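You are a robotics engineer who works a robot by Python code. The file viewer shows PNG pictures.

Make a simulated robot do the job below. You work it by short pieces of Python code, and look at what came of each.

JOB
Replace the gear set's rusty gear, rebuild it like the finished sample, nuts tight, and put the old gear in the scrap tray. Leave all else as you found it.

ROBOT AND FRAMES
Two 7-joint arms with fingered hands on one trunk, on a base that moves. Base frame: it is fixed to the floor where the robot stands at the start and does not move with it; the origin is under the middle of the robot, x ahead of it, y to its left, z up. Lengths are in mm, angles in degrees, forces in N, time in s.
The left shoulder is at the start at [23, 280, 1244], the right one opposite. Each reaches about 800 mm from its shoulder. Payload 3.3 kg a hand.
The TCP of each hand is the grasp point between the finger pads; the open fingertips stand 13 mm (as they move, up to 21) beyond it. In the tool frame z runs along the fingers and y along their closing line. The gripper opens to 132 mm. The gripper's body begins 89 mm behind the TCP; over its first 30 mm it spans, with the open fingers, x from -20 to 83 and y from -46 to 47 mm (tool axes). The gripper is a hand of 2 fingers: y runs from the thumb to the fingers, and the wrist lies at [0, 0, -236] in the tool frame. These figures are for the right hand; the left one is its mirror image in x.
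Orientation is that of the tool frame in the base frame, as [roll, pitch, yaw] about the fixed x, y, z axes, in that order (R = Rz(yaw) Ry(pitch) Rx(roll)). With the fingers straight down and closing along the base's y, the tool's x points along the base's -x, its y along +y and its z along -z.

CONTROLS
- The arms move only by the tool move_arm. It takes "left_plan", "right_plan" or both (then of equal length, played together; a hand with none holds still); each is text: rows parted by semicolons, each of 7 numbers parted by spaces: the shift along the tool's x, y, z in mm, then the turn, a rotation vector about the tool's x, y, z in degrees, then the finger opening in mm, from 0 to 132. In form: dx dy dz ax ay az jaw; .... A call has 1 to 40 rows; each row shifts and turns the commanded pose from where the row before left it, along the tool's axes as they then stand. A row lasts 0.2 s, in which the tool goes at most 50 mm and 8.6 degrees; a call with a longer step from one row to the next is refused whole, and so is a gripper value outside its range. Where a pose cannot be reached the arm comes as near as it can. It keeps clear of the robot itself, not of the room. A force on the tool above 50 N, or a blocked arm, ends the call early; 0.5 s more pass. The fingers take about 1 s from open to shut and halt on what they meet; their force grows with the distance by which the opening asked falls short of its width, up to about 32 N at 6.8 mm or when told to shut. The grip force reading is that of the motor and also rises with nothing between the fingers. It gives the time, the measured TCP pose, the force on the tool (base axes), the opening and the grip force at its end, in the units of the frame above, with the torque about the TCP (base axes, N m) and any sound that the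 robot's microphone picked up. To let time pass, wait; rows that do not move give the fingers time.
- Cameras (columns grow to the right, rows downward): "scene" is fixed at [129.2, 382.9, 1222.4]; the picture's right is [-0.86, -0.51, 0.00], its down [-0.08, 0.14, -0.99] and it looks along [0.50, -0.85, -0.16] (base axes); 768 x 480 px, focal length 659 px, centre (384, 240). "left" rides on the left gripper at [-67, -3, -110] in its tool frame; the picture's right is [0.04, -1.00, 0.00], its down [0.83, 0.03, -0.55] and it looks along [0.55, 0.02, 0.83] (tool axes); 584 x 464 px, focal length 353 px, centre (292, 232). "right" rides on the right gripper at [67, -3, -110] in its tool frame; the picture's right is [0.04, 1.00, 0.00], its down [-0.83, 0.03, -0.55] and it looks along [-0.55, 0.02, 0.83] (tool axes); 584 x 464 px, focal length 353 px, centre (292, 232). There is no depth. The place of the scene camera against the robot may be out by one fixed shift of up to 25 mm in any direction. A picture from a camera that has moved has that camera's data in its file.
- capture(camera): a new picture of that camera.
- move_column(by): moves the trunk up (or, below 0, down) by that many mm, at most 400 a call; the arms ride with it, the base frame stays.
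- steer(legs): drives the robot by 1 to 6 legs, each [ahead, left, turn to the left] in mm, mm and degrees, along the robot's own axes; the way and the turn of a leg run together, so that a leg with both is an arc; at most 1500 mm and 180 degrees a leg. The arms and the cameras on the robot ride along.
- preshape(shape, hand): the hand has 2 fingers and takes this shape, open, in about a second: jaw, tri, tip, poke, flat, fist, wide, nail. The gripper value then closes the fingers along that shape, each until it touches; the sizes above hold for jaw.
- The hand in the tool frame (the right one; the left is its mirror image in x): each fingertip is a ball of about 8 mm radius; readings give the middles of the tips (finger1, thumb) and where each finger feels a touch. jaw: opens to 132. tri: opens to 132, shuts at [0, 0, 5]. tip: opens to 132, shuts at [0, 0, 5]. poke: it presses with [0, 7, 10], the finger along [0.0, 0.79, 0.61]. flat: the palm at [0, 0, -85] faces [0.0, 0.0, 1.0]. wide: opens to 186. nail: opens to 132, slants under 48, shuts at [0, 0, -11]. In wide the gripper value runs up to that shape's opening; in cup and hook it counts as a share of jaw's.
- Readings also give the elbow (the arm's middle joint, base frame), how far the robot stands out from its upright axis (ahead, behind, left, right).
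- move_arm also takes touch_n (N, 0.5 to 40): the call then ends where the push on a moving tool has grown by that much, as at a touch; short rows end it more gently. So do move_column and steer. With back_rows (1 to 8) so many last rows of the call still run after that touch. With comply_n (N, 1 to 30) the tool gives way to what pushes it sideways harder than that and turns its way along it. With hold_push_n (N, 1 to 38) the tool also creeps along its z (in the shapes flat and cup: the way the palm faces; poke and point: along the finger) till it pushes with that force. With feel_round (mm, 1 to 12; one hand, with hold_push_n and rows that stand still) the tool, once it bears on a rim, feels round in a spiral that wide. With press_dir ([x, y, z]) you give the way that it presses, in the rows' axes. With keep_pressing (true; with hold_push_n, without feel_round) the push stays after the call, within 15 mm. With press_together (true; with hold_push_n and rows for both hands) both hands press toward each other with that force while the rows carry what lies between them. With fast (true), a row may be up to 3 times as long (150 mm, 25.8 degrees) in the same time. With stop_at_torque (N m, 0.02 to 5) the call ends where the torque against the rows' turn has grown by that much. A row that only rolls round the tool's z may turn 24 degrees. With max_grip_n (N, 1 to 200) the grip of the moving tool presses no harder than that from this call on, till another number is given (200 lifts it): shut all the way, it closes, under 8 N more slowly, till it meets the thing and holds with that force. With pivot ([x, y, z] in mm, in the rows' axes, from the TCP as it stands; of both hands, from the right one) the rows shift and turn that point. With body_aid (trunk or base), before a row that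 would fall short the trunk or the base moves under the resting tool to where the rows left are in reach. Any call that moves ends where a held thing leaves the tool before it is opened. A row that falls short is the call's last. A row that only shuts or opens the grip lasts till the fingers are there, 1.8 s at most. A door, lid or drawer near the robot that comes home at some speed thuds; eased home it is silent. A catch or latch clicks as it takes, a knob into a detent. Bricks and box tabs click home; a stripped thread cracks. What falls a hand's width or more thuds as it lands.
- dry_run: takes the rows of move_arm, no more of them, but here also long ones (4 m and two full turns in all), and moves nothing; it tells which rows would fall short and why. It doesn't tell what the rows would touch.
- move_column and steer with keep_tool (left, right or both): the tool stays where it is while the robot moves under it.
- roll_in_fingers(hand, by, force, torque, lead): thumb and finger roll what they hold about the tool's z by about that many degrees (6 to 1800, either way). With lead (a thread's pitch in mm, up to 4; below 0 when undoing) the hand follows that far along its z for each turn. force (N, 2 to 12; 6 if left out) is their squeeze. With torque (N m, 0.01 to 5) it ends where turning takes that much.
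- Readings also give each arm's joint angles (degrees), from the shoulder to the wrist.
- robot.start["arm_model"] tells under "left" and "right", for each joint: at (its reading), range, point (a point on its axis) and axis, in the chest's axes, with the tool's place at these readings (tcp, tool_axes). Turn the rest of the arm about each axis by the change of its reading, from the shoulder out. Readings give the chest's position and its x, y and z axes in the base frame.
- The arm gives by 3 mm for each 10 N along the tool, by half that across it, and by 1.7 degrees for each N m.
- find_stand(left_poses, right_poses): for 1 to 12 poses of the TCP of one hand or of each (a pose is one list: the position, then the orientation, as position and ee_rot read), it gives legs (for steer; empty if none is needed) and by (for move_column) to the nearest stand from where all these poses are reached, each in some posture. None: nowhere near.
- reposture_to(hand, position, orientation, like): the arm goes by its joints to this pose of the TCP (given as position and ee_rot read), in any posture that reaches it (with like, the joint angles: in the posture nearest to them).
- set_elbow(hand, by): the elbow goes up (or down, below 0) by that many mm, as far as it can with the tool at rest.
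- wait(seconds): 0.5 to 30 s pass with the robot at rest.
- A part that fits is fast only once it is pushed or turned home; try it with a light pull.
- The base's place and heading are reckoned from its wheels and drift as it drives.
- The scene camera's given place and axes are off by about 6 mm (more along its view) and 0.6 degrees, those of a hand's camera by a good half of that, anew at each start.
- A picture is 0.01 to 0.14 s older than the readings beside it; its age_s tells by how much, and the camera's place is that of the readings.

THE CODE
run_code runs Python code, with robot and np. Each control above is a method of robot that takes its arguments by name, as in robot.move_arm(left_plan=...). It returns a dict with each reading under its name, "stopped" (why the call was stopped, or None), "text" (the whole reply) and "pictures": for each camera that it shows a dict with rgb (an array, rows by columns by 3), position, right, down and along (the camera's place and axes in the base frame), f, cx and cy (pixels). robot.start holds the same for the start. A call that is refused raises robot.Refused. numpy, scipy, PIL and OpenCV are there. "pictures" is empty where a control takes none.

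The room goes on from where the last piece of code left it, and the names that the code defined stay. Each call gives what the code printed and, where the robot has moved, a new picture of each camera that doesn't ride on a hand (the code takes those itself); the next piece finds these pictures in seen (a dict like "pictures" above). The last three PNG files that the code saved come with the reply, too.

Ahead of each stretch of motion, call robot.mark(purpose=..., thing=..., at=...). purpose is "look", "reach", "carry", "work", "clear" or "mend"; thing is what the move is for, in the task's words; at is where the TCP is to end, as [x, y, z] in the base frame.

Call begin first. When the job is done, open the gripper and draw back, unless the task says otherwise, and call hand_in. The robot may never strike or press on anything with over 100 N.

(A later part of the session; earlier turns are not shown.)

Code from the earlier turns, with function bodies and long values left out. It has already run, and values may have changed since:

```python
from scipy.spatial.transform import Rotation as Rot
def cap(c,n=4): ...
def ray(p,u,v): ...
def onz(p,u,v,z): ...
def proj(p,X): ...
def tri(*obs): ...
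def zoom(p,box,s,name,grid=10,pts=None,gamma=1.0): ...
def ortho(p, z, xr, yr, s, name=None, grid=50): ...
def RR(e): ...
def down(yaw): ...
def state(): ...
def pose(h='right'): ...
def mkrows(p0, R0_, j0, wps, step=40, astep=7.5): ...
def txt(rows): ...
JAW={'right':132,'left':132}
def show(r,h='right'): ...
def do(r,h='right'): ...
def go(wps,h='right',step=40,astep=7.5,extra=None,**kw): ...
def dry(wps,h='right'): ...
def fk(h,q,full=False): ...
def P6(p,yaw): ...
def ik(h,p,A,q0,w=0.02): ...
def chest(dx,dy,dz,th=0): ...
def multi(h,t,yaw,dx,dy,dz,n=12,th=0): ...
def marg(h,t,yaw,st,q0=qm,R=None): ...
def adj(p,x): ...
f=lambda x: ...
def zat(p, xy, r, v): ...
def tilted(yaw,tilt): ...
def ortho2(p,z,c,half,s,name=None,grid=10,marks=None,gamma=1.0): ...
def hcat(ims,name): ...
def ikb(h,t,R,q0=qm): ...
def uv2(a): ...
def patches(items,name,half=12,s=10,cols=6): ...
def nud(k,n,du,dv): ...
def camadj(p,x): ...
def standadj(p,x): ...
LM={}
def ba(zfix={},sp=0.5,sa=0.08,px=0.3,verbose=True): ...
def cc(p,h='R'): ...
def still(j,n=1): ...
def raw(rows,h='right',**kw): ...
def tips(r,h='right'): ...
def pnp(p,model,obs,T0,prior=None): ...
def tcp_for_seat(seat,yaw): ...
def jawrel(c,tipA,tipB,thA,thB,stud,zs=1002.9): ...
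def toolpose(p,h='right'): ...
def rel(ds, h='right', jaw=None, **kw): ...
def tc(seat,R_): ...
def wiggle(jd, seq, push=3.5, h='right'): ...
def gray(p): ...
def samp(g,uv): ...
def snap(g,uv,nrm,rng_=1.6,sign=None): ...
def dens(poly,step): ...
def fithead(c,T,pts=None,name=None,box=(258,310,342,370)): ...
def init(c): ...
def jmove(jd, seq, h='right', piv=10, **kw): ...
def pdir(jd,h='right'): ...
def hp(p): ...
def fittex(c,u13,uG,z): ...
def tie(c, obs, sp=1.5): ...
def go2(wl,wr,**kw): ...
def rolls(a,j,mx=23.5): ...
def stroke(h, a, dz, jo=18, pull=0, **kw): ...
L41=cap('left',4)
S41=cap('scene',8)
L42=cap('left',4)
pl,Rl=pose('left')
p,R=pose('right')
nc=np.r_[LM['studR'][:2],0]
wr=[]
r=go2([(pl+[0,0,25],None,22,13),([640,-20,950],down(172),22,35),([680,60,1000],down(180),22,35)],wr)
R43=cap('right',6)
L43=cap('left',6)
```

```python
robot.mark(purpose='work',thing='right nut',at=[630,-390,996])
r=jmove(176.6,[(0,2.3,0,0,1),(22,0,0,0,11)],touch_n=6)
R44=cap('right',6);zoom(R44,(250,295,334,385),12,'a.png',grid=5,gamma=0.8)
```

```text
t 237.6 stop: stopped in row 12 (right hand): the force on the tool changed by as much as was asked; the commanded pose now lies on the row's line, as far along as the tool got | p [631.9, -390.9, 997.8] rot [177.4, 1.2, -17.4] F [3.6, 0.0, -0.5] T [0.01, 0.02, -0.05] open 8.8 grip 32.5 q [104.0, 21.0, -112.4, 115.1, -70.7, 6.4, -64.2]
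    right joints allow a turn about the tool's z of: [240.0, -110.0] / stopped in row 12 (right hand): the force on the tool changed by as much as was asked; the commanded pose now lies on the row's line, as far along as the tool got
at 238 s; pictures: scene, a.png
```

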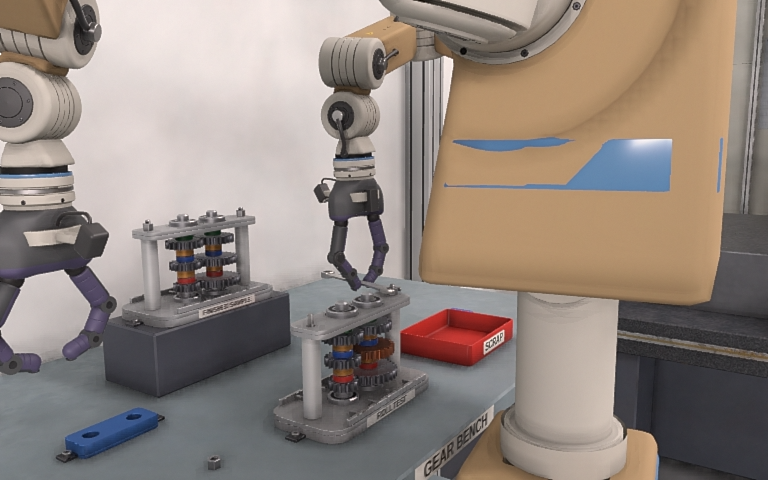

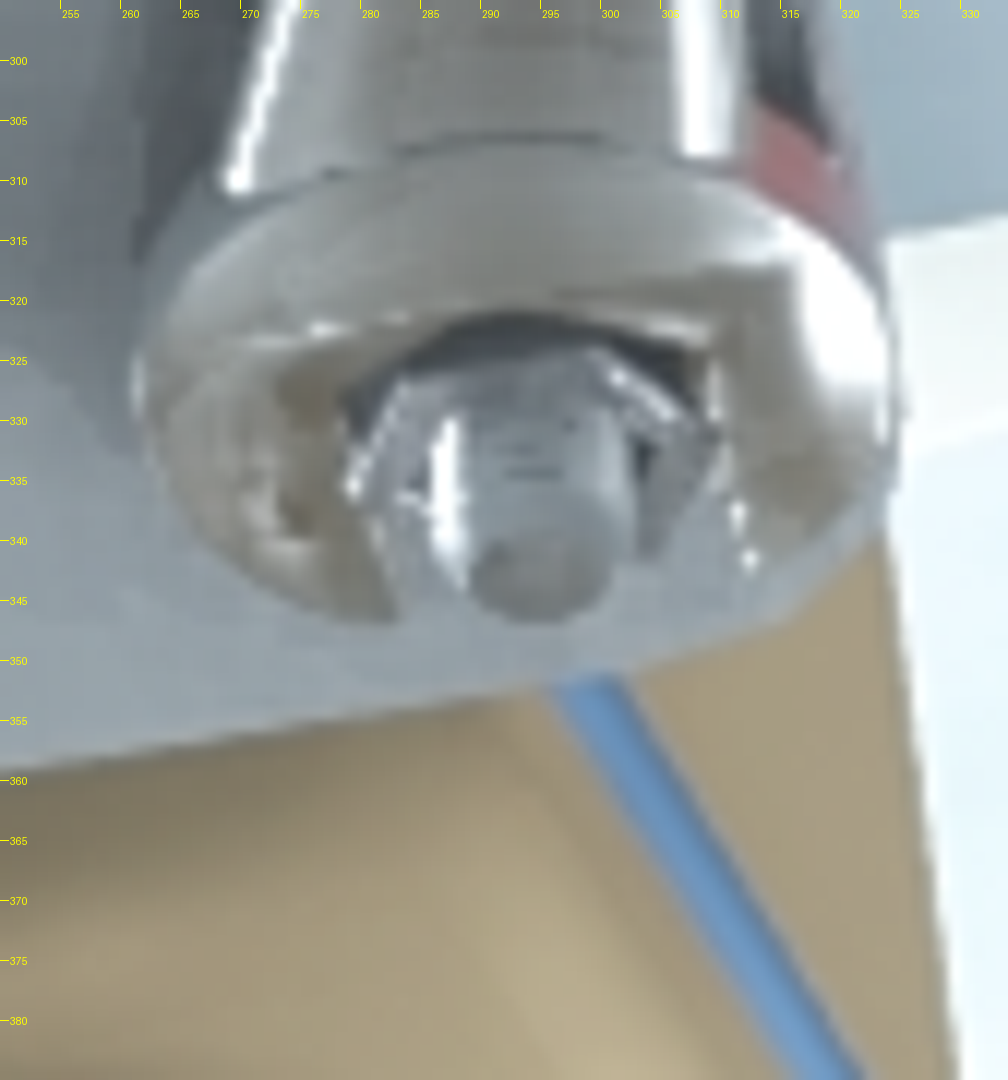

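```python
def swing(c,a,n,**kw):
    p,R=pose();c=np.r_[c[:2],0];w=[]
    for k in range(1,n+1):
        dR=Rot.from_euler('z',a*k/n,degrees=True);w.append((dR.apply(p-c)+c,dR*R,0))
    return go(w,**kw)
r=swing(LM['studR'],7,2,extra=still(0,2))
r=swing(LM['studR'],18,4,extra=still(0,2))
R45=cap('right',6);zoom(R45,(250,295,334,385),12,'a.png',grid=5,gamma=0.8)
hcat([ortho2(cc(q),997.5,LM['studR'],16,16,grid=5) for q in (R44,R45)],'b.png')
```

```text
t 238.5 stop: None | p [633.6, -383.1, 997.0] rot [177.6, 1.4, -10.2] F [3.5, 0.1, -1.2] T [0.01, -0.03, -0.05] open 8.8 grip 32.2 q [104.0, 19.5, -112.6, 113.8, -70.2, 6.6, -71.0]
    right joints allow a turn about the tool's z of: [240.0, -100.0]
t 239.8 stop: None | p [631.9, -359.2, 998.4] rot [177.3, 1.2, 7.6] F [2.7, 0.7, -0.7] T [-0.01, -0.02, -0.02] open 8.8 grip 31.3 q [104.5, 14.3, -113.0, 111.5, -69.6, 7.1, -86.1]
    right joints allow a turn about the tool's z of: [260.0, -90.0]
at 240 s; pictures: scene, a.png, b.png
```

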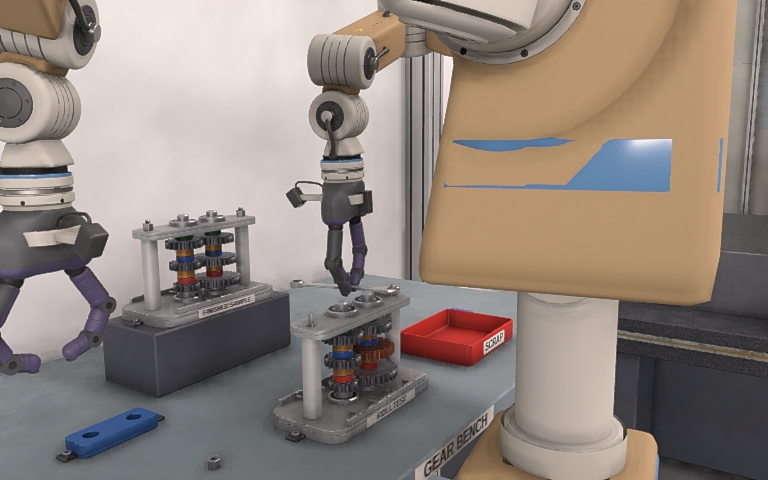

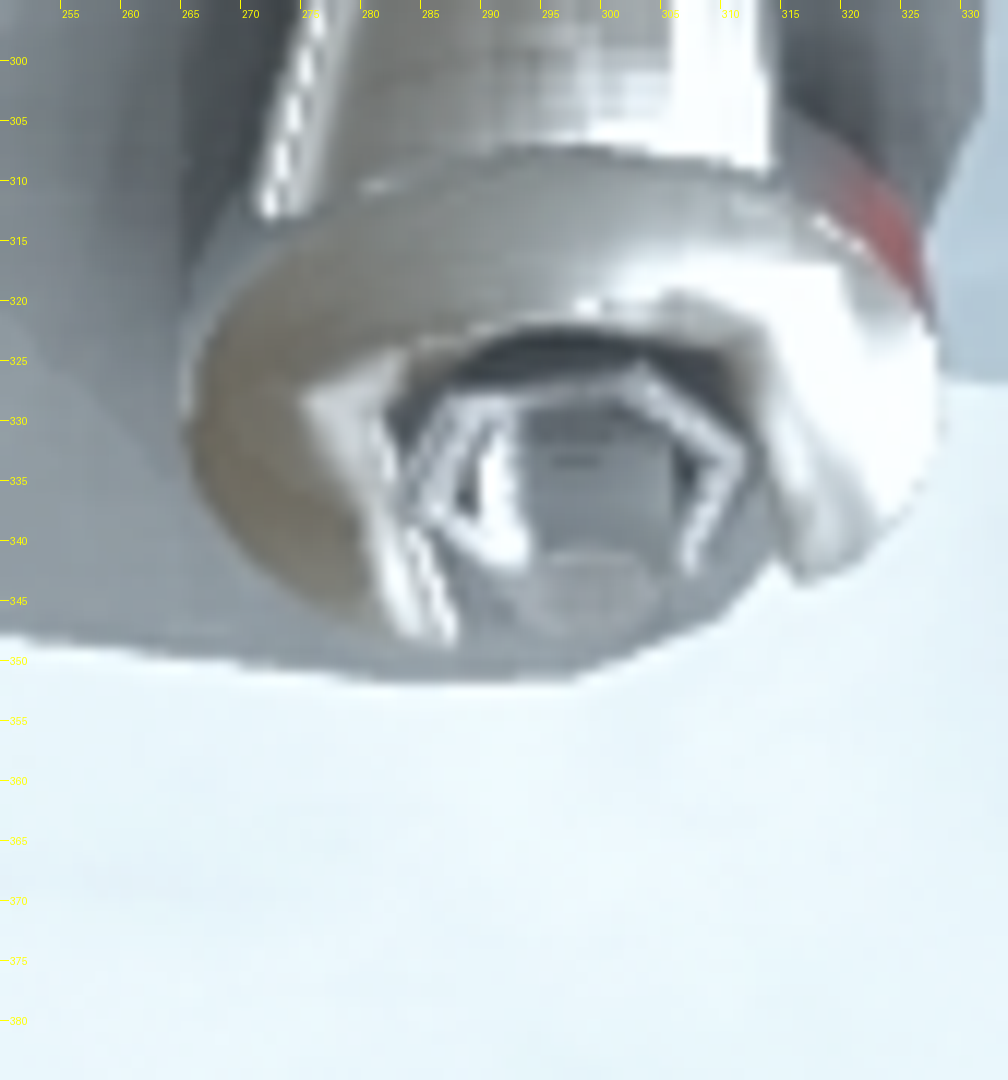

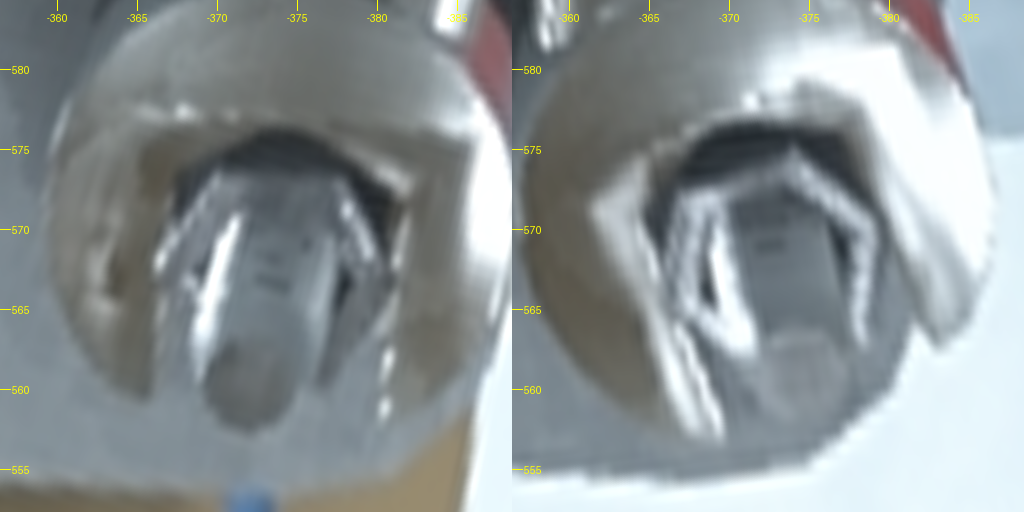

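```python
p,R=pose();Rz=lambda a: Rot.from_euler('z',a,degrees=True)
Rrest=Rz(78.5-187.6)*R
robot.mark(purpose='carry',thing='spanner',at=[629.5,-705,878])
r=go([(p-18*uv2(201.6),None,0,6),(p-22*uv2(201.6)+[0,-5,18],None,0,10),([680,-520,985],Rz(-55)*R,0,30),([640,-680,925],Rz(-100)*R,0,30),([629.5,-705,905],Rrest,0,20),([629.5,-705,888],None,0,9)],astep=8)
R46=cap('right',4);zoom(R46,(150,30,440,400),3,'a.png',grid=20)
```

```text
t 245.2 stop: None | p [630.9, -704.8, 885.5] rot [177.1, 1.0, -101.2] F [0.5, -0.3, 0.0] T [-0.02, -0.01, 0.04] open 8.7 grip 32.4 q [90.3, 70.9, -124.0, 94.5, -57.5, 0.1, -49.8]
    right joints allow a turn about the tool's z of: [220.0, -120.0]
at 245 s; pictures: scene, a.png
```

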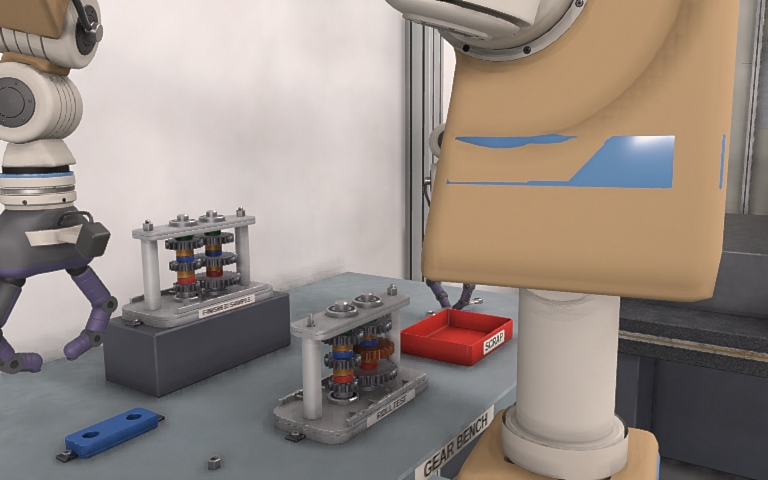

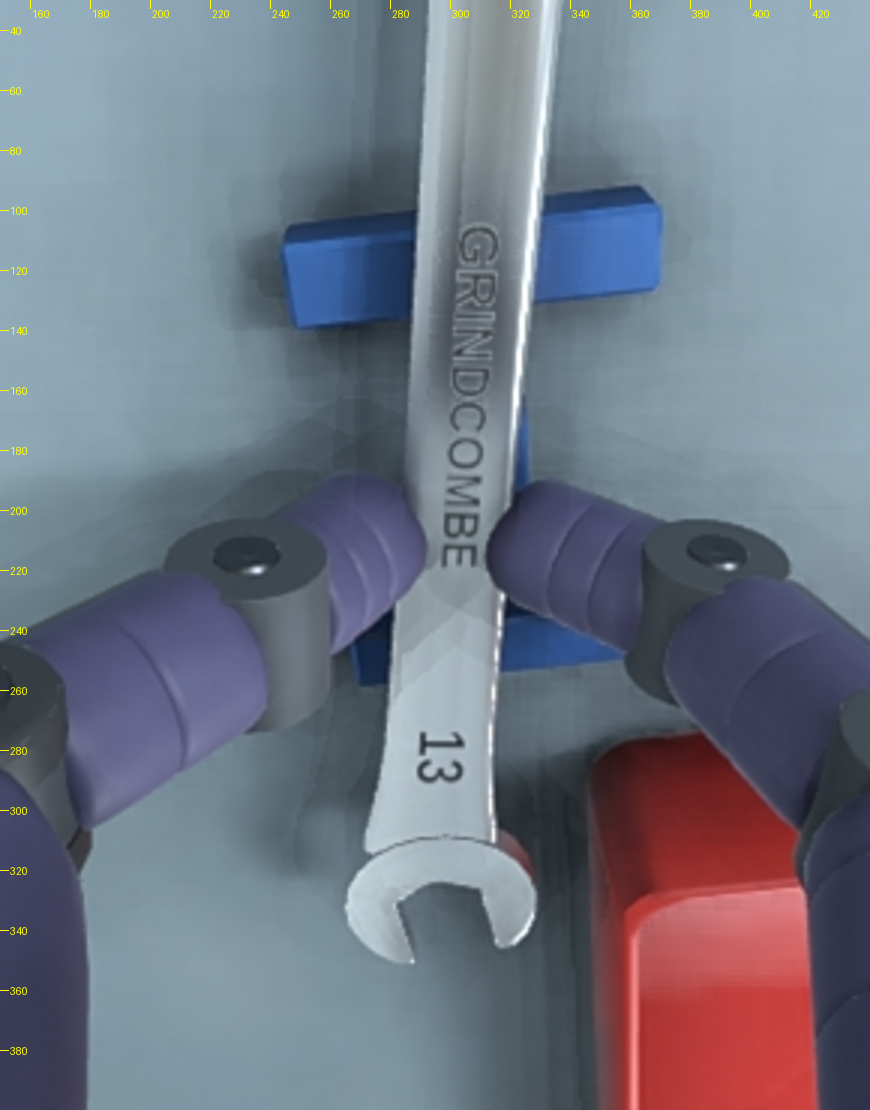

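```python
r=rel([([0,0,-13],9)],touch_n=2)
WREST2=pose()
robot.mark(purpose='reach',thing='right nut',at=[568.3,-372.4,986])
r=raw(still(28,1));p,R=pose()
r=go([(p+[0,0,14],None,28,7),(p+[0,5,45],down(72),28,16)])
R47=cap('right',6)
r=do(robot.preshape(shape='nail',hand='right'));JAW['right']=132
r=go([([620,-640,1010],down(45),60,35),([580,-440,1045],down(-25),24,35),([568.3,-372.4,1030],down(-41.4),24,30),([568.3,-372.4,1000],None,24,15)],astep=8.4);tips(r)
R48=cap('right',6);zoom(R48,(200,140,390,300),6,'a.png',grid=10,pts=proj(cc(R48),np.array([LM['studR']])));ortho2(cc(R47),875,(630,-700),(40,85),7,'b.png')
```

```text
t 247.4 stop: stopped in row 8 (right hand): the force on the tool changed by as much as was asked; the commanded pose now lies on the row's line, as far along as the tool got | p [630.5, -707.7, 876.7] rot [177.1, 1.0, -101.2] F [-0.2, 0.6, -1.0] T [0.0, -0.02, -0.03] open 8.8 grip 31.8 q [88.7, 70.3, -124.1, 93.3, -55.8, 0.1, -50.2]
    right joints allow a turn about the tool's z of: [230.0, -120.0] / stopped in row 8 (right hand): the force on the tool changed by as much as was asked; the commanded pose now lies on the row's line, as far along as the tool got
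t 248.7 stop: None | p [630.5, -707.6, 876.7] rot [177.1, 1.0, -101.2] F [0.3, 0.4, -0.3] T [0.03, -0.01, 0.02] open 29.2 grip 0.0 q [88.7, 70.3, -124.1, 93.3, -55.8, 0.2, -50.2]
    right joints allow a turn about the tool's z of: [230.0, -120.0]
t 249.9 stop: None | p [628.6, -703.7, 922.1] rot [-179.8, 0.4, -108.2] F [-0.1, 0.3, 0.5] T [0.03, 0.01, -0.02] open 28.6 grip 0.1 q [96.4, 77.0, -119.2, 104.2, -66.5, -4.2, -39.6]
    right joints allow a turn about the tool's z of: [210.0, -130.0]
t 250.8 stop: None | p [629.9, -703.1, 921.5] rot [179.9, 0.4, -108.1] F [-0.5, 0.2, 0.1] T [0.01, 0.03, 0.02] open 123.3 grip 0.0 q [96.3, 76.8, -119.3, 103.9, -66.4, -4.0, -39.8]
t 255.7 stop: None | p [567.1, -370.8, 999.8] rot [-179.8, -0.1, 138.7] F [-0.1, 0.5, -0.6] T [0.01, 0.02, -0.01] open 23.1 grip 0.1 q [106.1, 17.2, -110.8, 131.4, -68.1, 1.1, 159.2]
    right joints allow a turn about the tool's z of: [10.0, -330.0]
{'right_fingertips': [[0.1, 19.8, -10.4], [0.2, -19.8, -10.7]]}
at 256 s; pictures: scene, a.png, b.png
```

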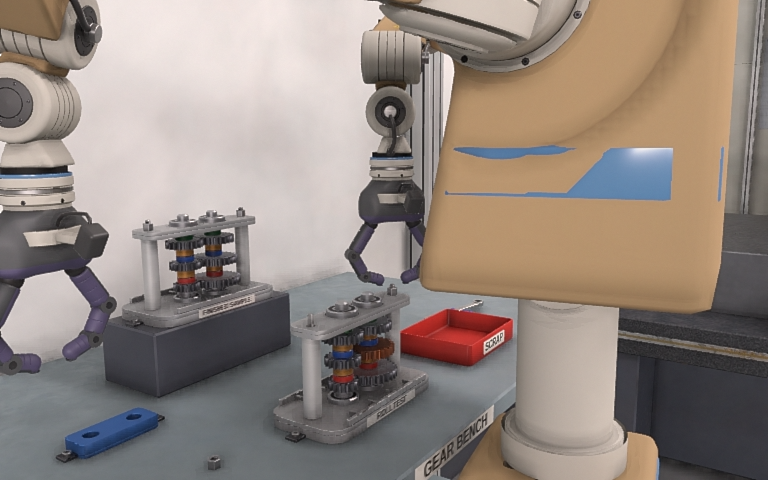

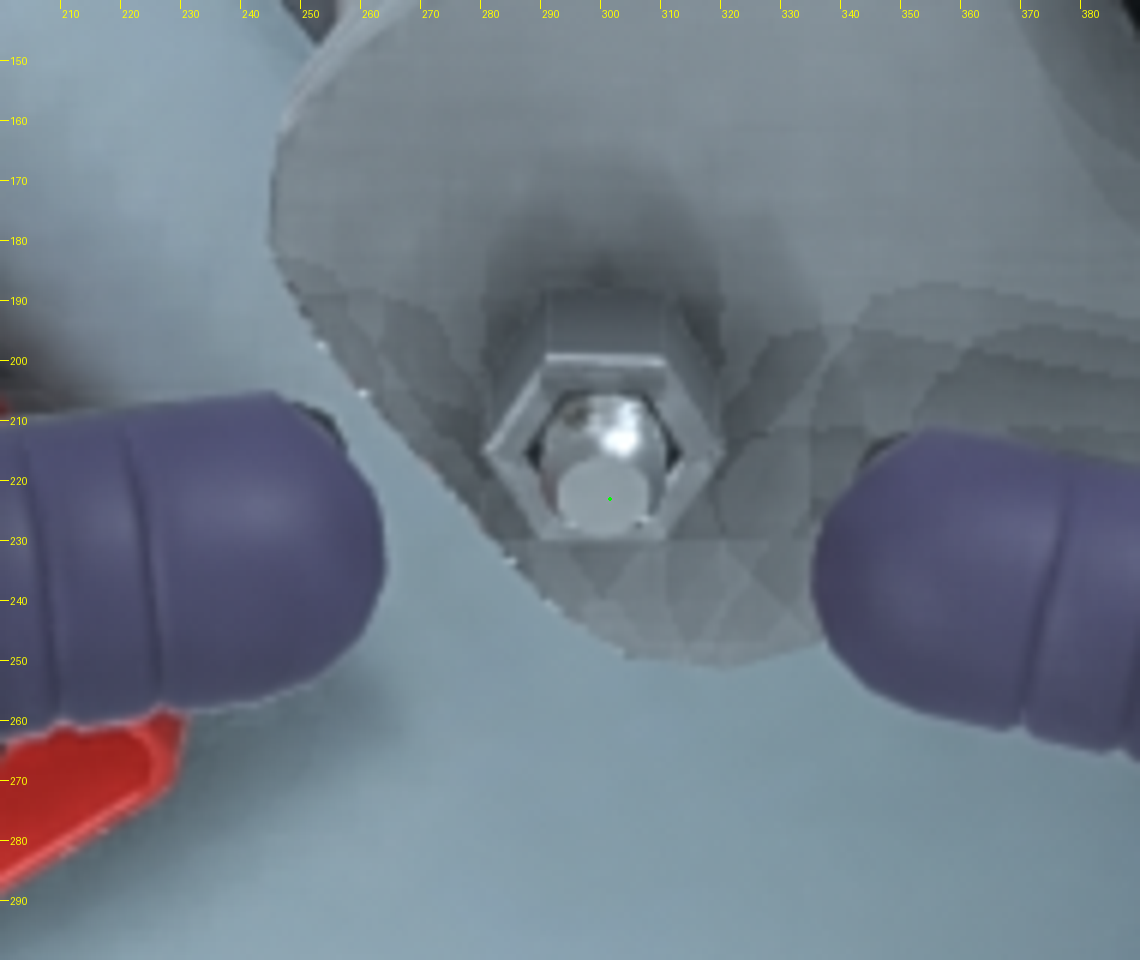

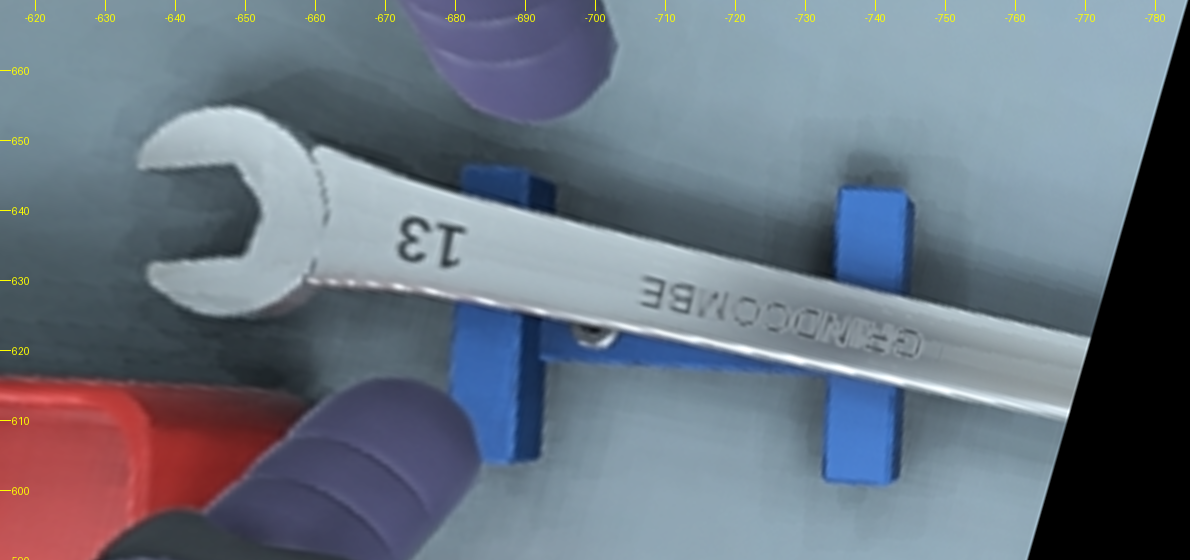

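```python
c=cc(R48);p,R=pose()
n=onz(c,300.6,222.7,1002.4);m=onz(c,299.7,234.5,p[2]+10.6);print(n,m,n-m)
d=np.r_[(n-m)[:2],0]
robot.mark(purpose='work',thing='right nut',at=[568.3,-372.4,992])
r=rel([(d+[0,0,-5],1),([0,0,-14],9)],touch_n=2);tips(r)
R49=cap('right',4);zoom(R49,(200,160,390,300),6,'a.png',grid=10)
```

```text
[ 567.9 -372.6 1002.4] [ 567.5 -372.7 1010.4] [ 0.4  0.1 -8. ]
t 258.2 stop: stopped in row 10 (right hand): the force on the tool changed by as much as was asked; the commanded pose now lies on the row's line, as far along as the tool got | p [568.6, -371.3, 984.4] rot [-179.8, -0.1, 138.7] F [0.3, 0.7, 3.0] T [-0.02, 0.0, 0.01] open 23.7 grip 0.0 q [103.5, 16.7, -112.3, 129.8, -67.8, -1.7, 157.9]
    right joints allow a turn about the tool's z of: [10.0, -330.0] / stopped in row 10 (right hand): the force on the tool changed by as much as was asked; the commanded pose now lies on the row's line, as far along as the tool got
{'right_fingertips': [[0.1, 19.8, -10.4], [0.2, -19.8, -10.7]], 'right_touch': [[-0.1, 16.8, -3.1], [-0.8, -18.0, -3.7]]}
at 258 s; pictures: scene, a.png
```

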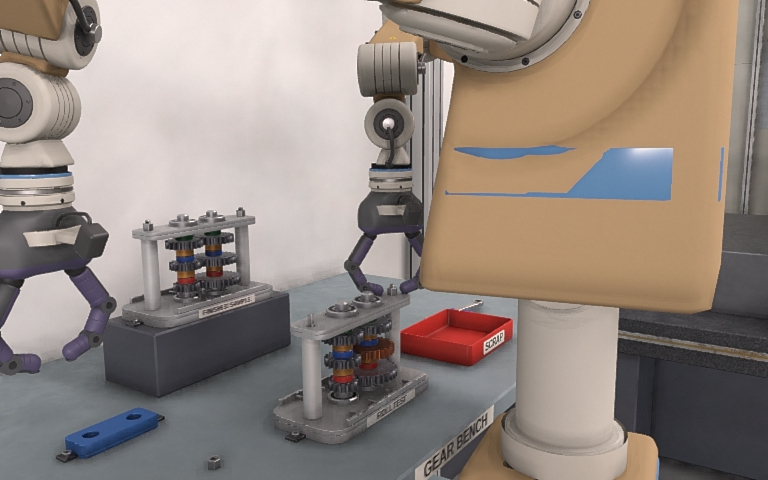

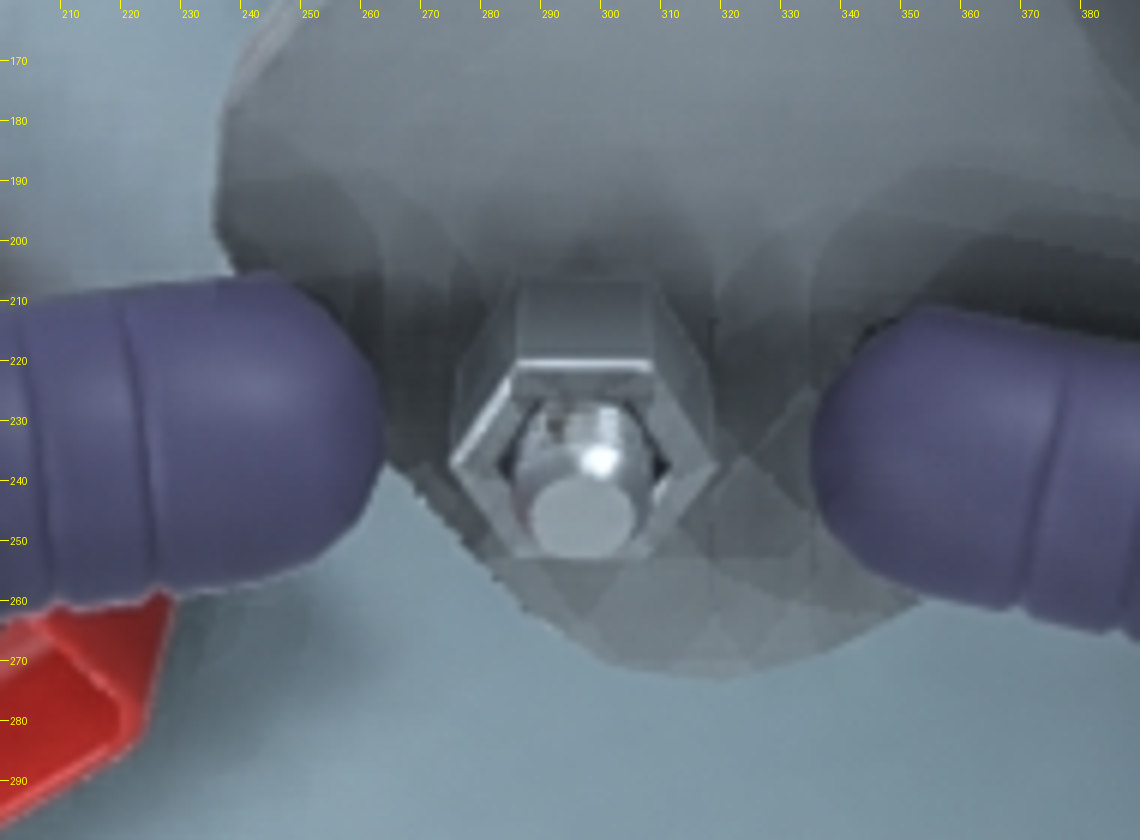

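```python
r=raw([[0.5,-0.7,-0.8,0,0,0,23]]+still(0,1)+[[0,0,-1.0,0,0,0,0]]+rolls(-300,0),max_grip_n=9);tips(r)
R50=cap('right',4);zoom(R50,(200,160,390,300),6,'a.png',grid=10)
if not r['stopped'] and r['right_opening']>6:
    r=stroke('right',-300,-0.6);tips(r)
    R51=cap('right',4);zoom(R51,(200,160,390,300),6,'b.png',grid=10)
```

```text
t 261.9 stop: None | p [569.6, -372.0, 986.3] rot [179.8, 0.2, 79.0] F [3.1, -0.4, 0.9] T [-0.03, -0.04, -0.02] open 8.8 grip 9.1 q [111.4, 12.9, -121.4, 130.8, -57.3, -0.7, -140.8]
    right joints allow a turn about the tool's z of: [310.0, -30.0]
{'right_fingertips': [[0.3, 12.2, -11.2], [-0.5, -13.1, -12.2]], 'right_touch': [[0.6, 6.7, -8.8], [-1.0, -6.9, -11.6]]}
t 269.4 stop: None | p [569.4, -372.1, 986.8] rot [179.8, 0.1, 78.8] F [2.2, -1.6, 0.0] T [0.02, 0.02, -0.03] open 8.7 grip 8.9 q [111.4, 13.1, -121.2, 130.9, -57.4, -0.7, -140.5]
    right joints allow a turn about the tool's z of: [310.0, -30.0]
{'right_fingertips': [[0.3, 12.2, -11.2], [-0.5, -13.1, -12.2]], 'right_touch': [[1.0, 6.0, -8.8], [0.0, -7.0, -12.3]]}
at 269 s; pictures: scene, a.png, b.png
```

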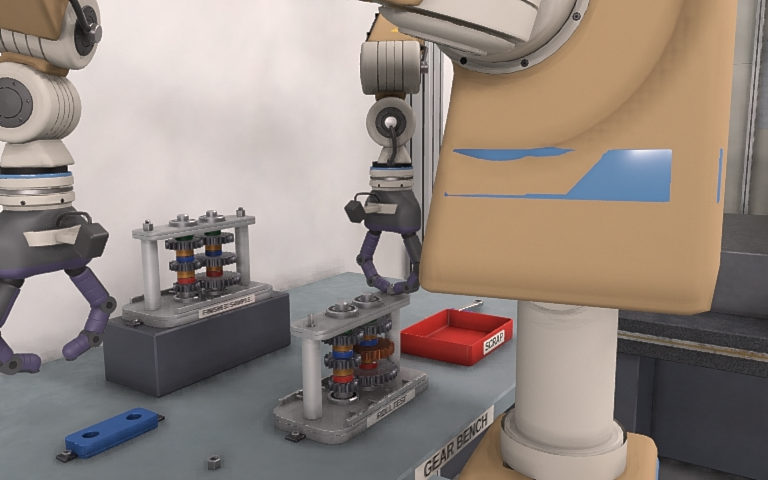

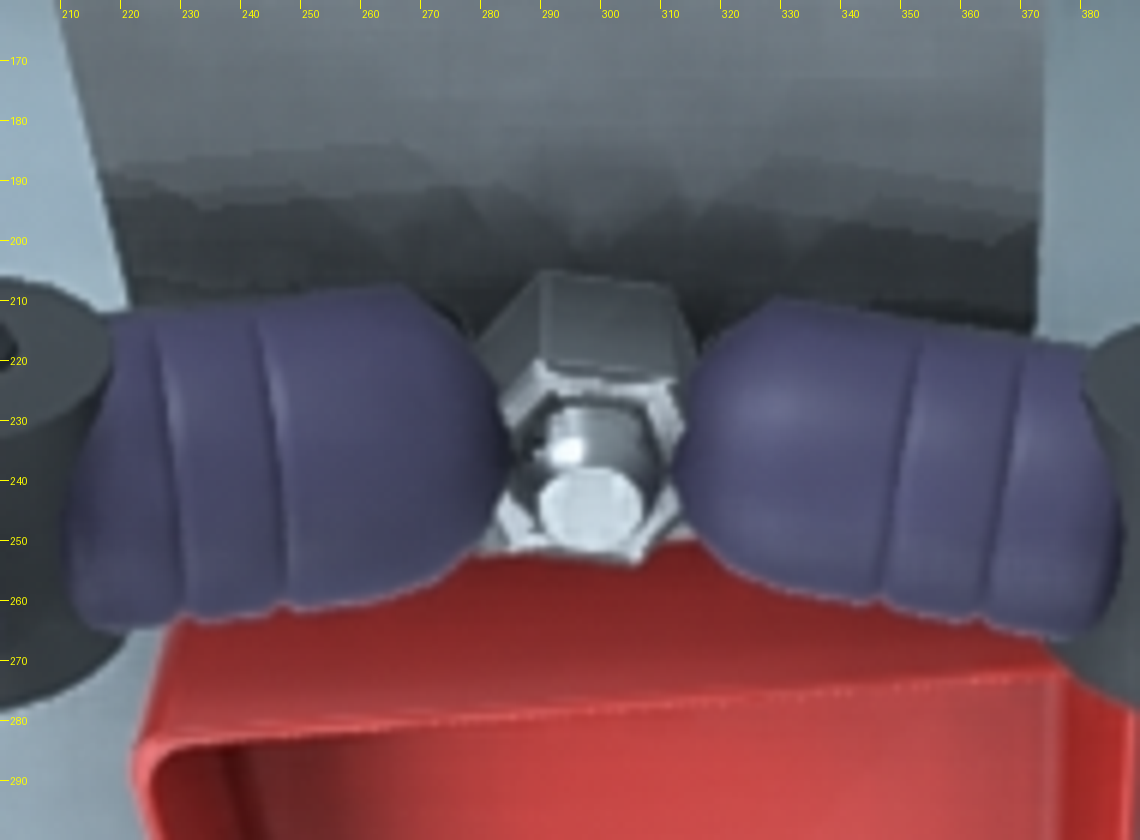

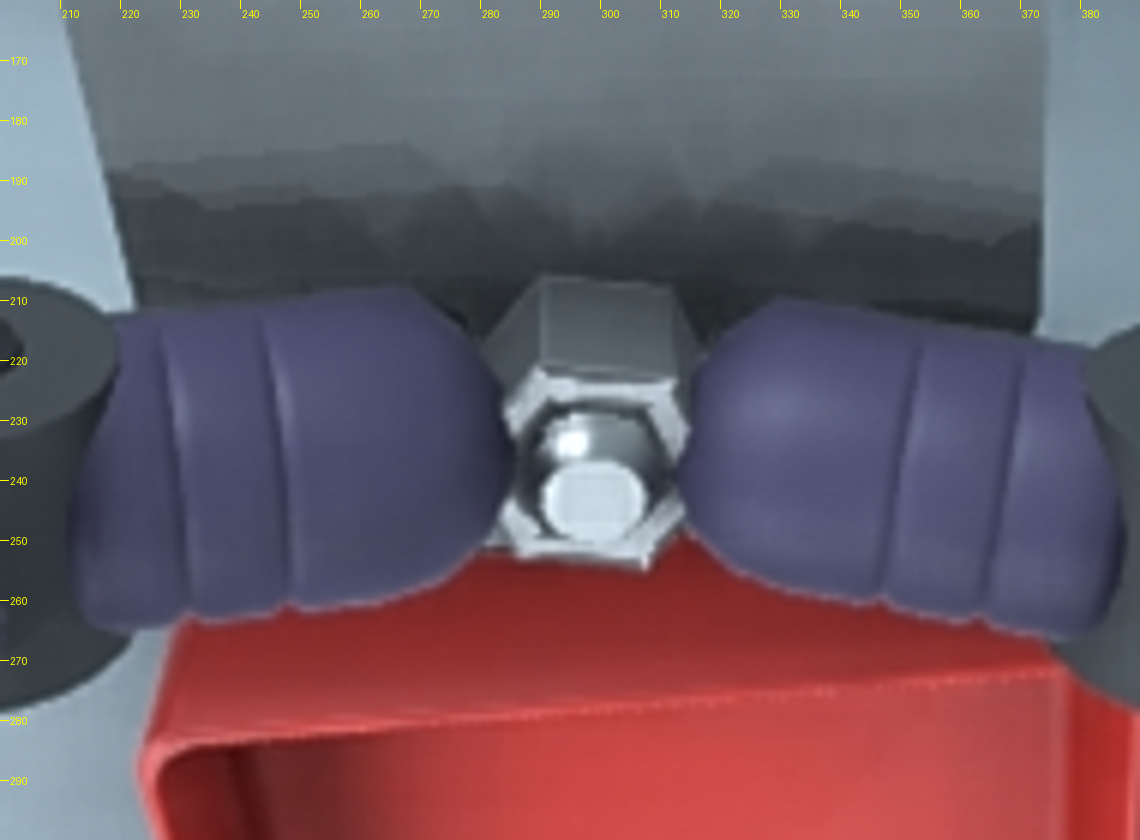

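```python
for i in range(3):
    r=stroke('right',-300,-1.0)
    if r['stopped']: break
R52=cap('right',4);zoom(R52,(200,160,390,300),6,'a.png',grid=10)
robot.mark(purpose='carry',thing='right nut',at=[568.3,-372.4,1010])
r=raw([[0,0,-1.5,0,0,0,0]]*4+[[0,0,-3,0,0,0,0]]*4,touch_n=2.5);tips(r)
R53=cap('right',4);zoom(R53,(200,140,390,300),6,'b.png',grid=10)
```

```text
t 277.1 stop: None | p [568.2, -371.7, 987.8] rot [-179.8, 0.3, 79.2] F [2.7, 1.2, 1.2] T [0.02, 0.0, -0.03] open 9.9 grip 8.7 q [110.9, 13.5, -120.6, 130.7, -58.1, -0.2, -141.3]
    right joints allow a turn about the tool's z of: [310.0, -30.0]
t 284.8 stop: None | p [569.1, -371.8, 990.1] rot [-180.0, 0.0, 79.0] F [1.4, -2.3, 1.2] T [0.06, 0.0, -0.01] open 8.3 grip 9.0 q [111.0, 13.5, -120.5, 130.8, -58.0, -0.4, -141.0]
    right joints allow a turn about the tool's z of: [310.0, -30.0]
t 292.4 stop: None | p [569.3, -372.1, 990.5] rot [179.9, 0.1, 79.0] F [2.4, 1.5, -1.0] T [-0.03, -0.01, -0.02] open 8.3 grip 9.1 q [111.7, 13.5, -120.5, 131.1, -57.9, 0.1, -140.7]
    right joints allow a turn about the tool's z of: [310.0, -30.0]
t 294.5 stop: None | p [568.5, -373.1, 1007.9] rot [-179.9, 0.1, 78.7] F [0.2, 0.4, -0.7] T [0.0, 0.03, 0.04] open 8.7 grip 9.0 q [114.5, 14.5, -118.6, 132.3, -58.6, 3.3, -139.6]
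    right joints allow a turn about the tool's z of: [310.0, -30.0]
{'right_fingertips': [[0.3, 12.2, -11.2], [-0.5, -12.6, -11.7]], 'right_touch': [[0.8, 5.7, -9.6], [-0.4, -7.4, -11.2]]}
at 294 s; pictures: scene, a.png, b.png
```

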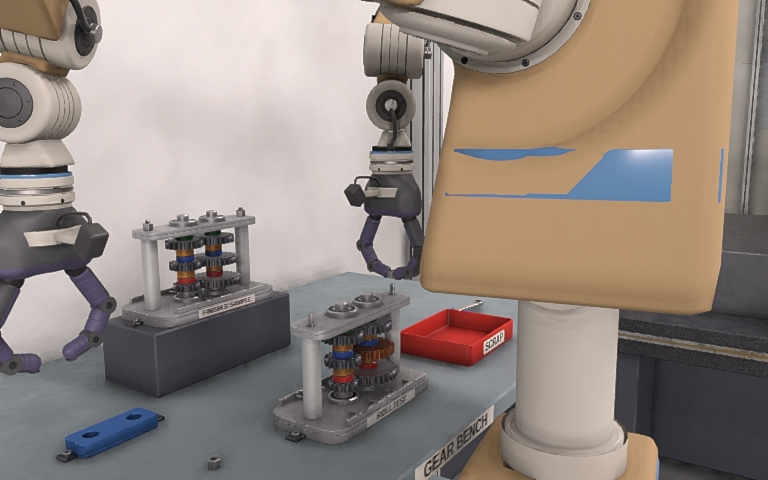

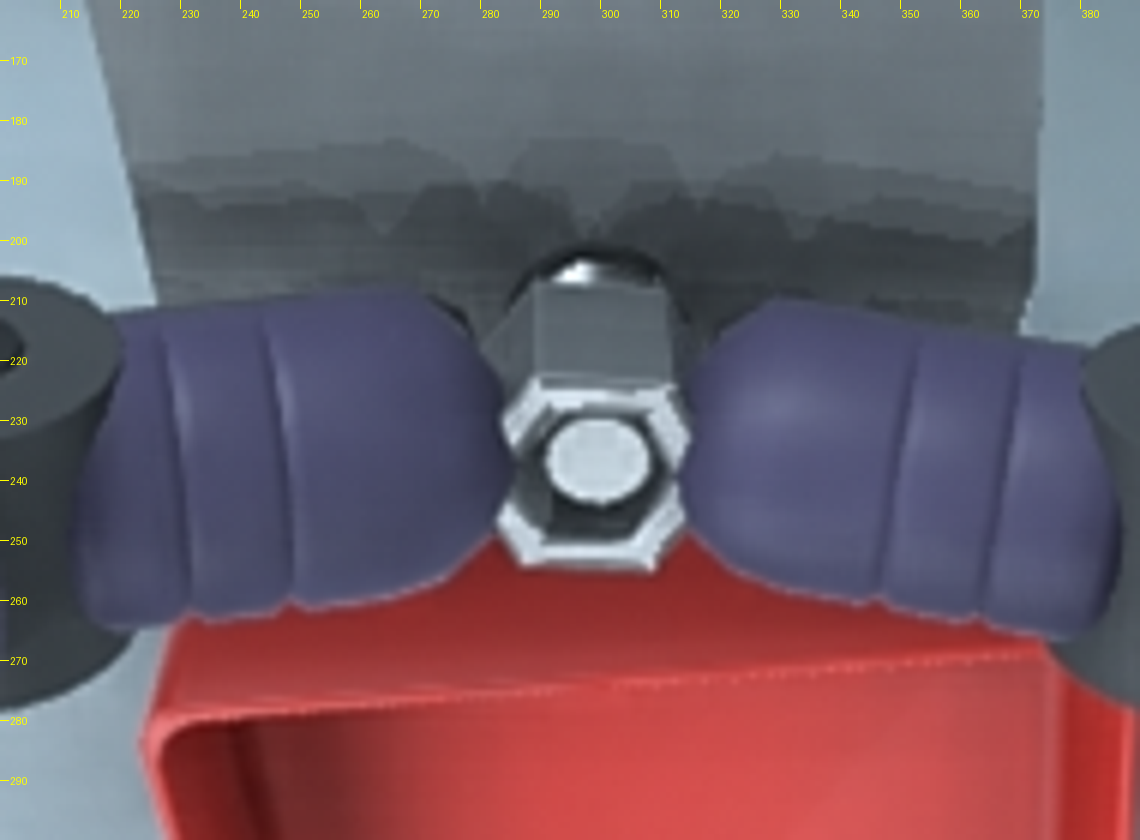

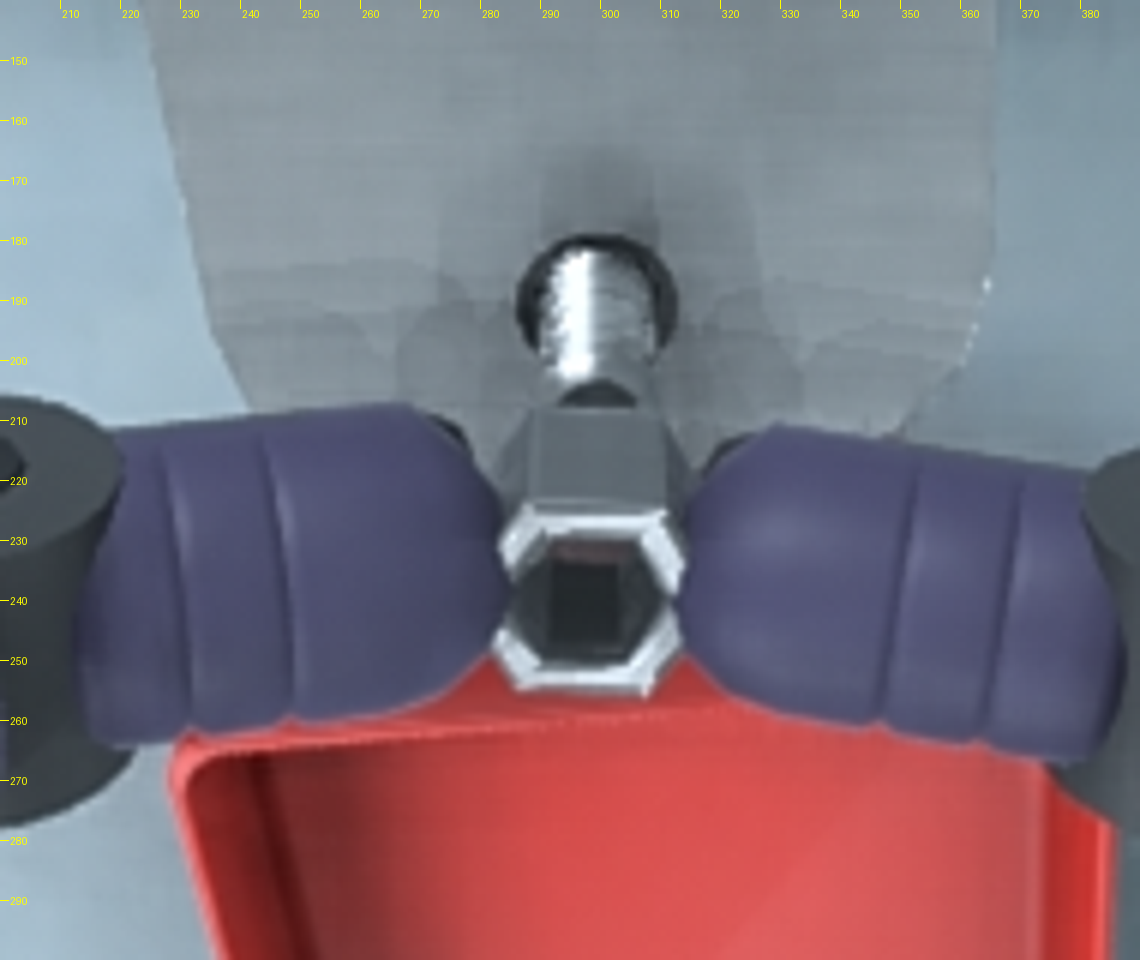

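```python
robot.mark(purpose='carry',thing='right nut',at=[700,-385,857])
r=go([([600,-378,1014],down(250),0,25),([685,-385,975],down(225),0,35),([700,-385,900],down(200),0,35),([700,-385,868],down(195),0,18)],astep=8.4)
r=rel([([0,0,-18],12)],touch_n=2);tips(r)
NRpark=pose()
robot.mark(purpose='clear',thing='right nut',at=[690,-470,1060])
r=raw(still(22,1));p,R=pose()
r=go([(p+[0,0,25],None,22,13)])
R54=cap('right',4);zoom(R54,(200,120,390,300),5,'a.png',grid=10)
```

```text
t 296.9 stop: None | p [698.4, -381.9, 868.7] rot [-180.0, 0.2, 15.1] F [0.0, -0.1, -0.7] T [-0.01, 0.0, -0.01] open 8.8 grip 8.8 q [89.2, 13.5, -126.2, 85.5, -53.4, 1.7, -116.0]
    right joints allow a turn about the tool's z of: [300.0, -60.0]
t 299.4 stop: stopped in row 10 (right hand): the force on the tool changed by as much as was asked; the commanded pose now lies on the row's line, as far along as the tool got | p [699.8, -382.9, 856.9] rot [-180.0, 0.2, 15.1] F [-0.7, 0.9, -0.9] T [0.01, 0.01, -0.03] open 9.0 grip 8.7 q [87.6, 13.1, -126.8, 83.5, -52.4, 1.3, -117.1]
    right joints allow a turn about the tool's z of: [310.0, -60.0] / stopped in row 10 (right hand): the force on the tool changed by as much as was asked; the commanded pose now lies on the row's line, as far along as the tool got
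{'right_fingertips': [[-0.2, 12.0, -12.1], [-0.5, -12.6, -11.7]], 'right_touch': [[0.2, 6.5, -10.5], [0.4, -7.2, -11.7]]}
t 300.4 stop: None | p [699.8, -382.9, 857.1] rot [-180.0, 0.1, 15.1] F [-0.3, -0.8, -0.4] T [-0.02, 0.01, 0.0] open 21.3 grip 0.1 q [87.7, 13.1, -126.8, 83.5, -52.4, 1.3, -117.1]
    right joints allow a turn about the tool's z of: [310.0, -60.0]
t 301.1 stop: None | p [697.1, -383.1, 880.1] rot [-179.9, 0.1, 15.1] F [0.4, 0.2, 0.4] T [0.01, 0.03, -0.01] open 21.6 grip 0.0 q [90.9, 14.5, -125.4, 87.7, -54.6, 1.8, -115.2]
    right joints allow a turn about the tool's z of: [300.0, -60.0]
at 301 s; pictures: scene, a.png
```

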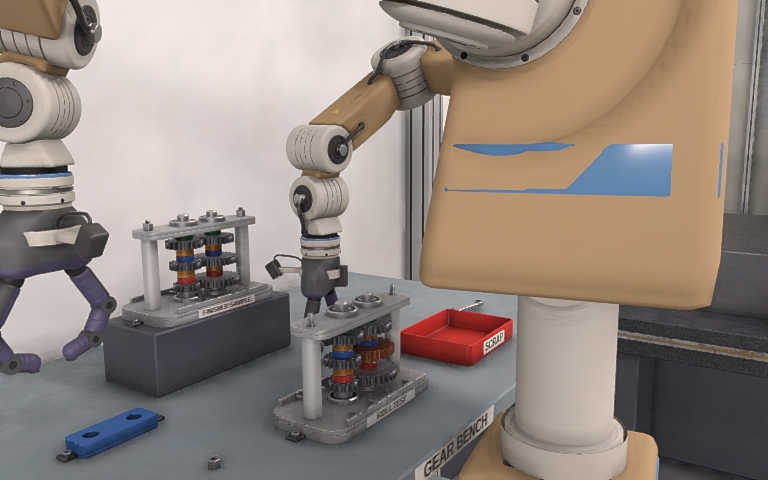

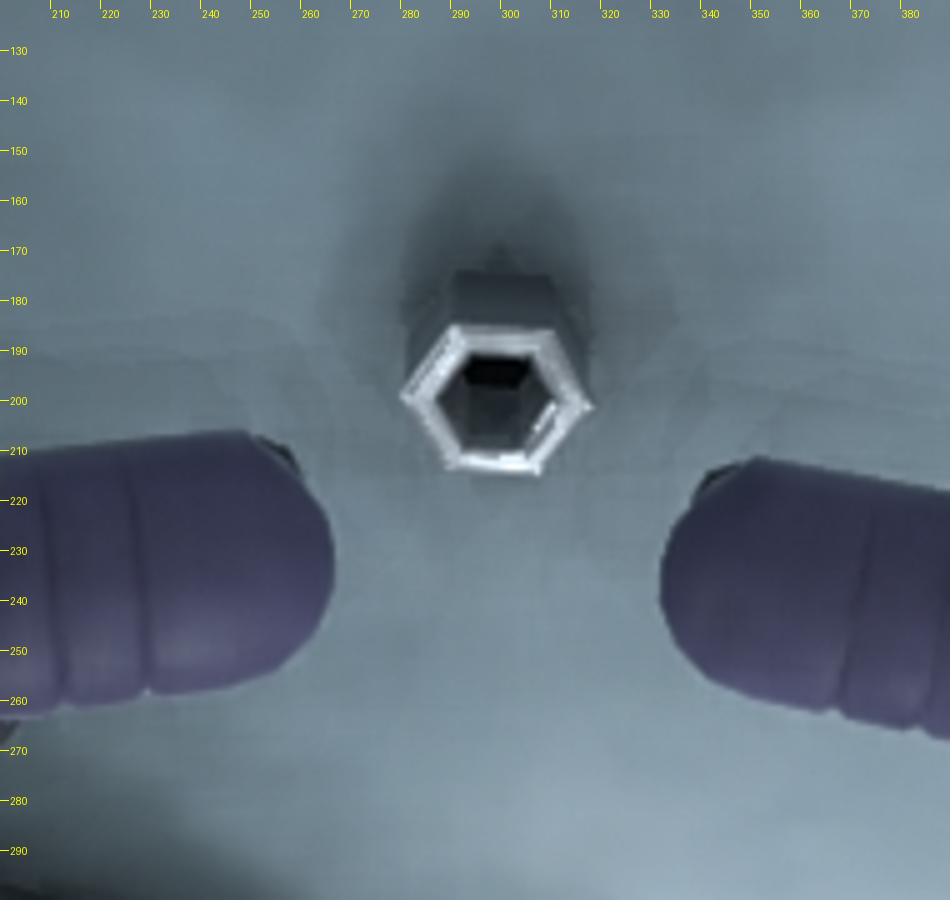

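```python
PC=(LM['shL']+LM['shR'])/2;print(PC,(LM['studL']+LM['studR'])/2,np.degrees(np.arctan2(*(LM['studL']-LM['studR'])[[1,0]])))
SB=(LM['hA']+LM['hB'])/2;print(SB,LM['new'])
print(tilted(86.6,12).apply([0,0,-1]))
for ti in [12,15,18]:
    o=[]
    for t,yw in [((573.5,-284.4,989),86.6),((573.5,-284.4,1040),86.6),((766,-60,886),86.6),((766,-60,886),120),((766,-60,930),86.6),((572,-312,935),86.6),((572,-312,1030),86.6),((833,133,874),190),((833,133,920),190)]:
        q,e,m=ikb('left',t,tilted(yw,ti));o.append(f'{e:.0f}/{m:.0f}')
    print(ti,o)
```

```text
[ 573.6 -284.4 1003.5] [ 573.4 -284.4 1002.2] 86.68908072016413
[766.5 -59.6 875.4] [834.2 132.8 879.7]
[0.  0.2 1. ]
12 ['0/9', '0/9', '0/20', '0/24', '0/24', '0/3', '0/4', '2/0', '0/14']
15 ['0/12', '0/12', '0/22', '0/26', '0/26', '0/6', '0/7', '0/16', '0/25']
18 ['0/15', '0/16', '0/23', '0/28', '0/27', '0/10', '0/10', '0/25', '0/24']
at 301 s; pictures: none, as the robot has not moved
```

```python
robot.mark(purpose='reach',thing='top plate',at=[573.5,-283.2,989])
r=do(robot.preshape(shape='jaw',hand='left'),'left');JAW['left']=132
RP=tilted(86.7,14);zt=RP.apply([0,0,1])
PG=np.array([573.5,-284.4,984.3])-5*zt
r=go2([([650,-80,1050],tilted(135,7),100,40),([585,-235,1065],tilted(92,13),76,40),(PG-40*zt,RP,76,20)],
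      [([690,-400,940],down(180),30,35),([660,-500,1030],down(130),60,35),([620,-520,1050],down(86.7),80,30)])
tips(r,'left')
L55=cap('left',6);R55=cap('right',6)
zoom(L55,(0,0,584,464),2,'a.png',grid=50,pts=proj(cc(L55,'L'),np.array([LM[n] for n in ['studL','shL','shR','studR']])));zoom(R55,(0,0,584,464),2,'b.png',grid=50)
```

```text
t 302.0 stop: None | p [677.7, 60.6, 1001.3] rot [-179.9, 0.0, -0.1] F [0.2, -0.2, -0.9] T [0.01, -0.03, 0.0] open 126.9 grip 0.1 q [107.0, 28.3, -120.7, 94.1, -66.5, 12.8, 58.2]
t 306.4 stop: None | p [573.4, -273.7, 1028.2] rot [-179.9, -13.9, -93.4] F [-0.6, 0.5, 0.0] T [0.03, -0.01, 0.0] open 77.0 grip 0.0 q [108.4, -9.6, -108.2, 99.9, -52.0, 10.9, 13.0]
    left joints allow a turn about the tool's z of: [100.0, -170.0] / right joints allow a turn about the tool's z of: [170.0, -170.0]
t 306.4 stop: None | p [622.8, -520.7, 1050.4] rot [-179.9, 0.1, -93.3] F [-0.6, -0.1, 0.6] T [0.02, 0.01, 0.0] open 80.1 grip 0.0 q [119.9, 49.6, -118.5, 131.3, -73.7, 10.2, -2.0]
    left joints allow a turn about the tool's z of: [100.0, -170.0] / right joints allow a turn about the tool's z of: [170.0, -170.0]
{'left_fingertips': [[-0.2, 46.0, 4.4], [0.5, -47.1, 4.9]]}
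at 306 s; pictures: scene, a.png, b.png
```

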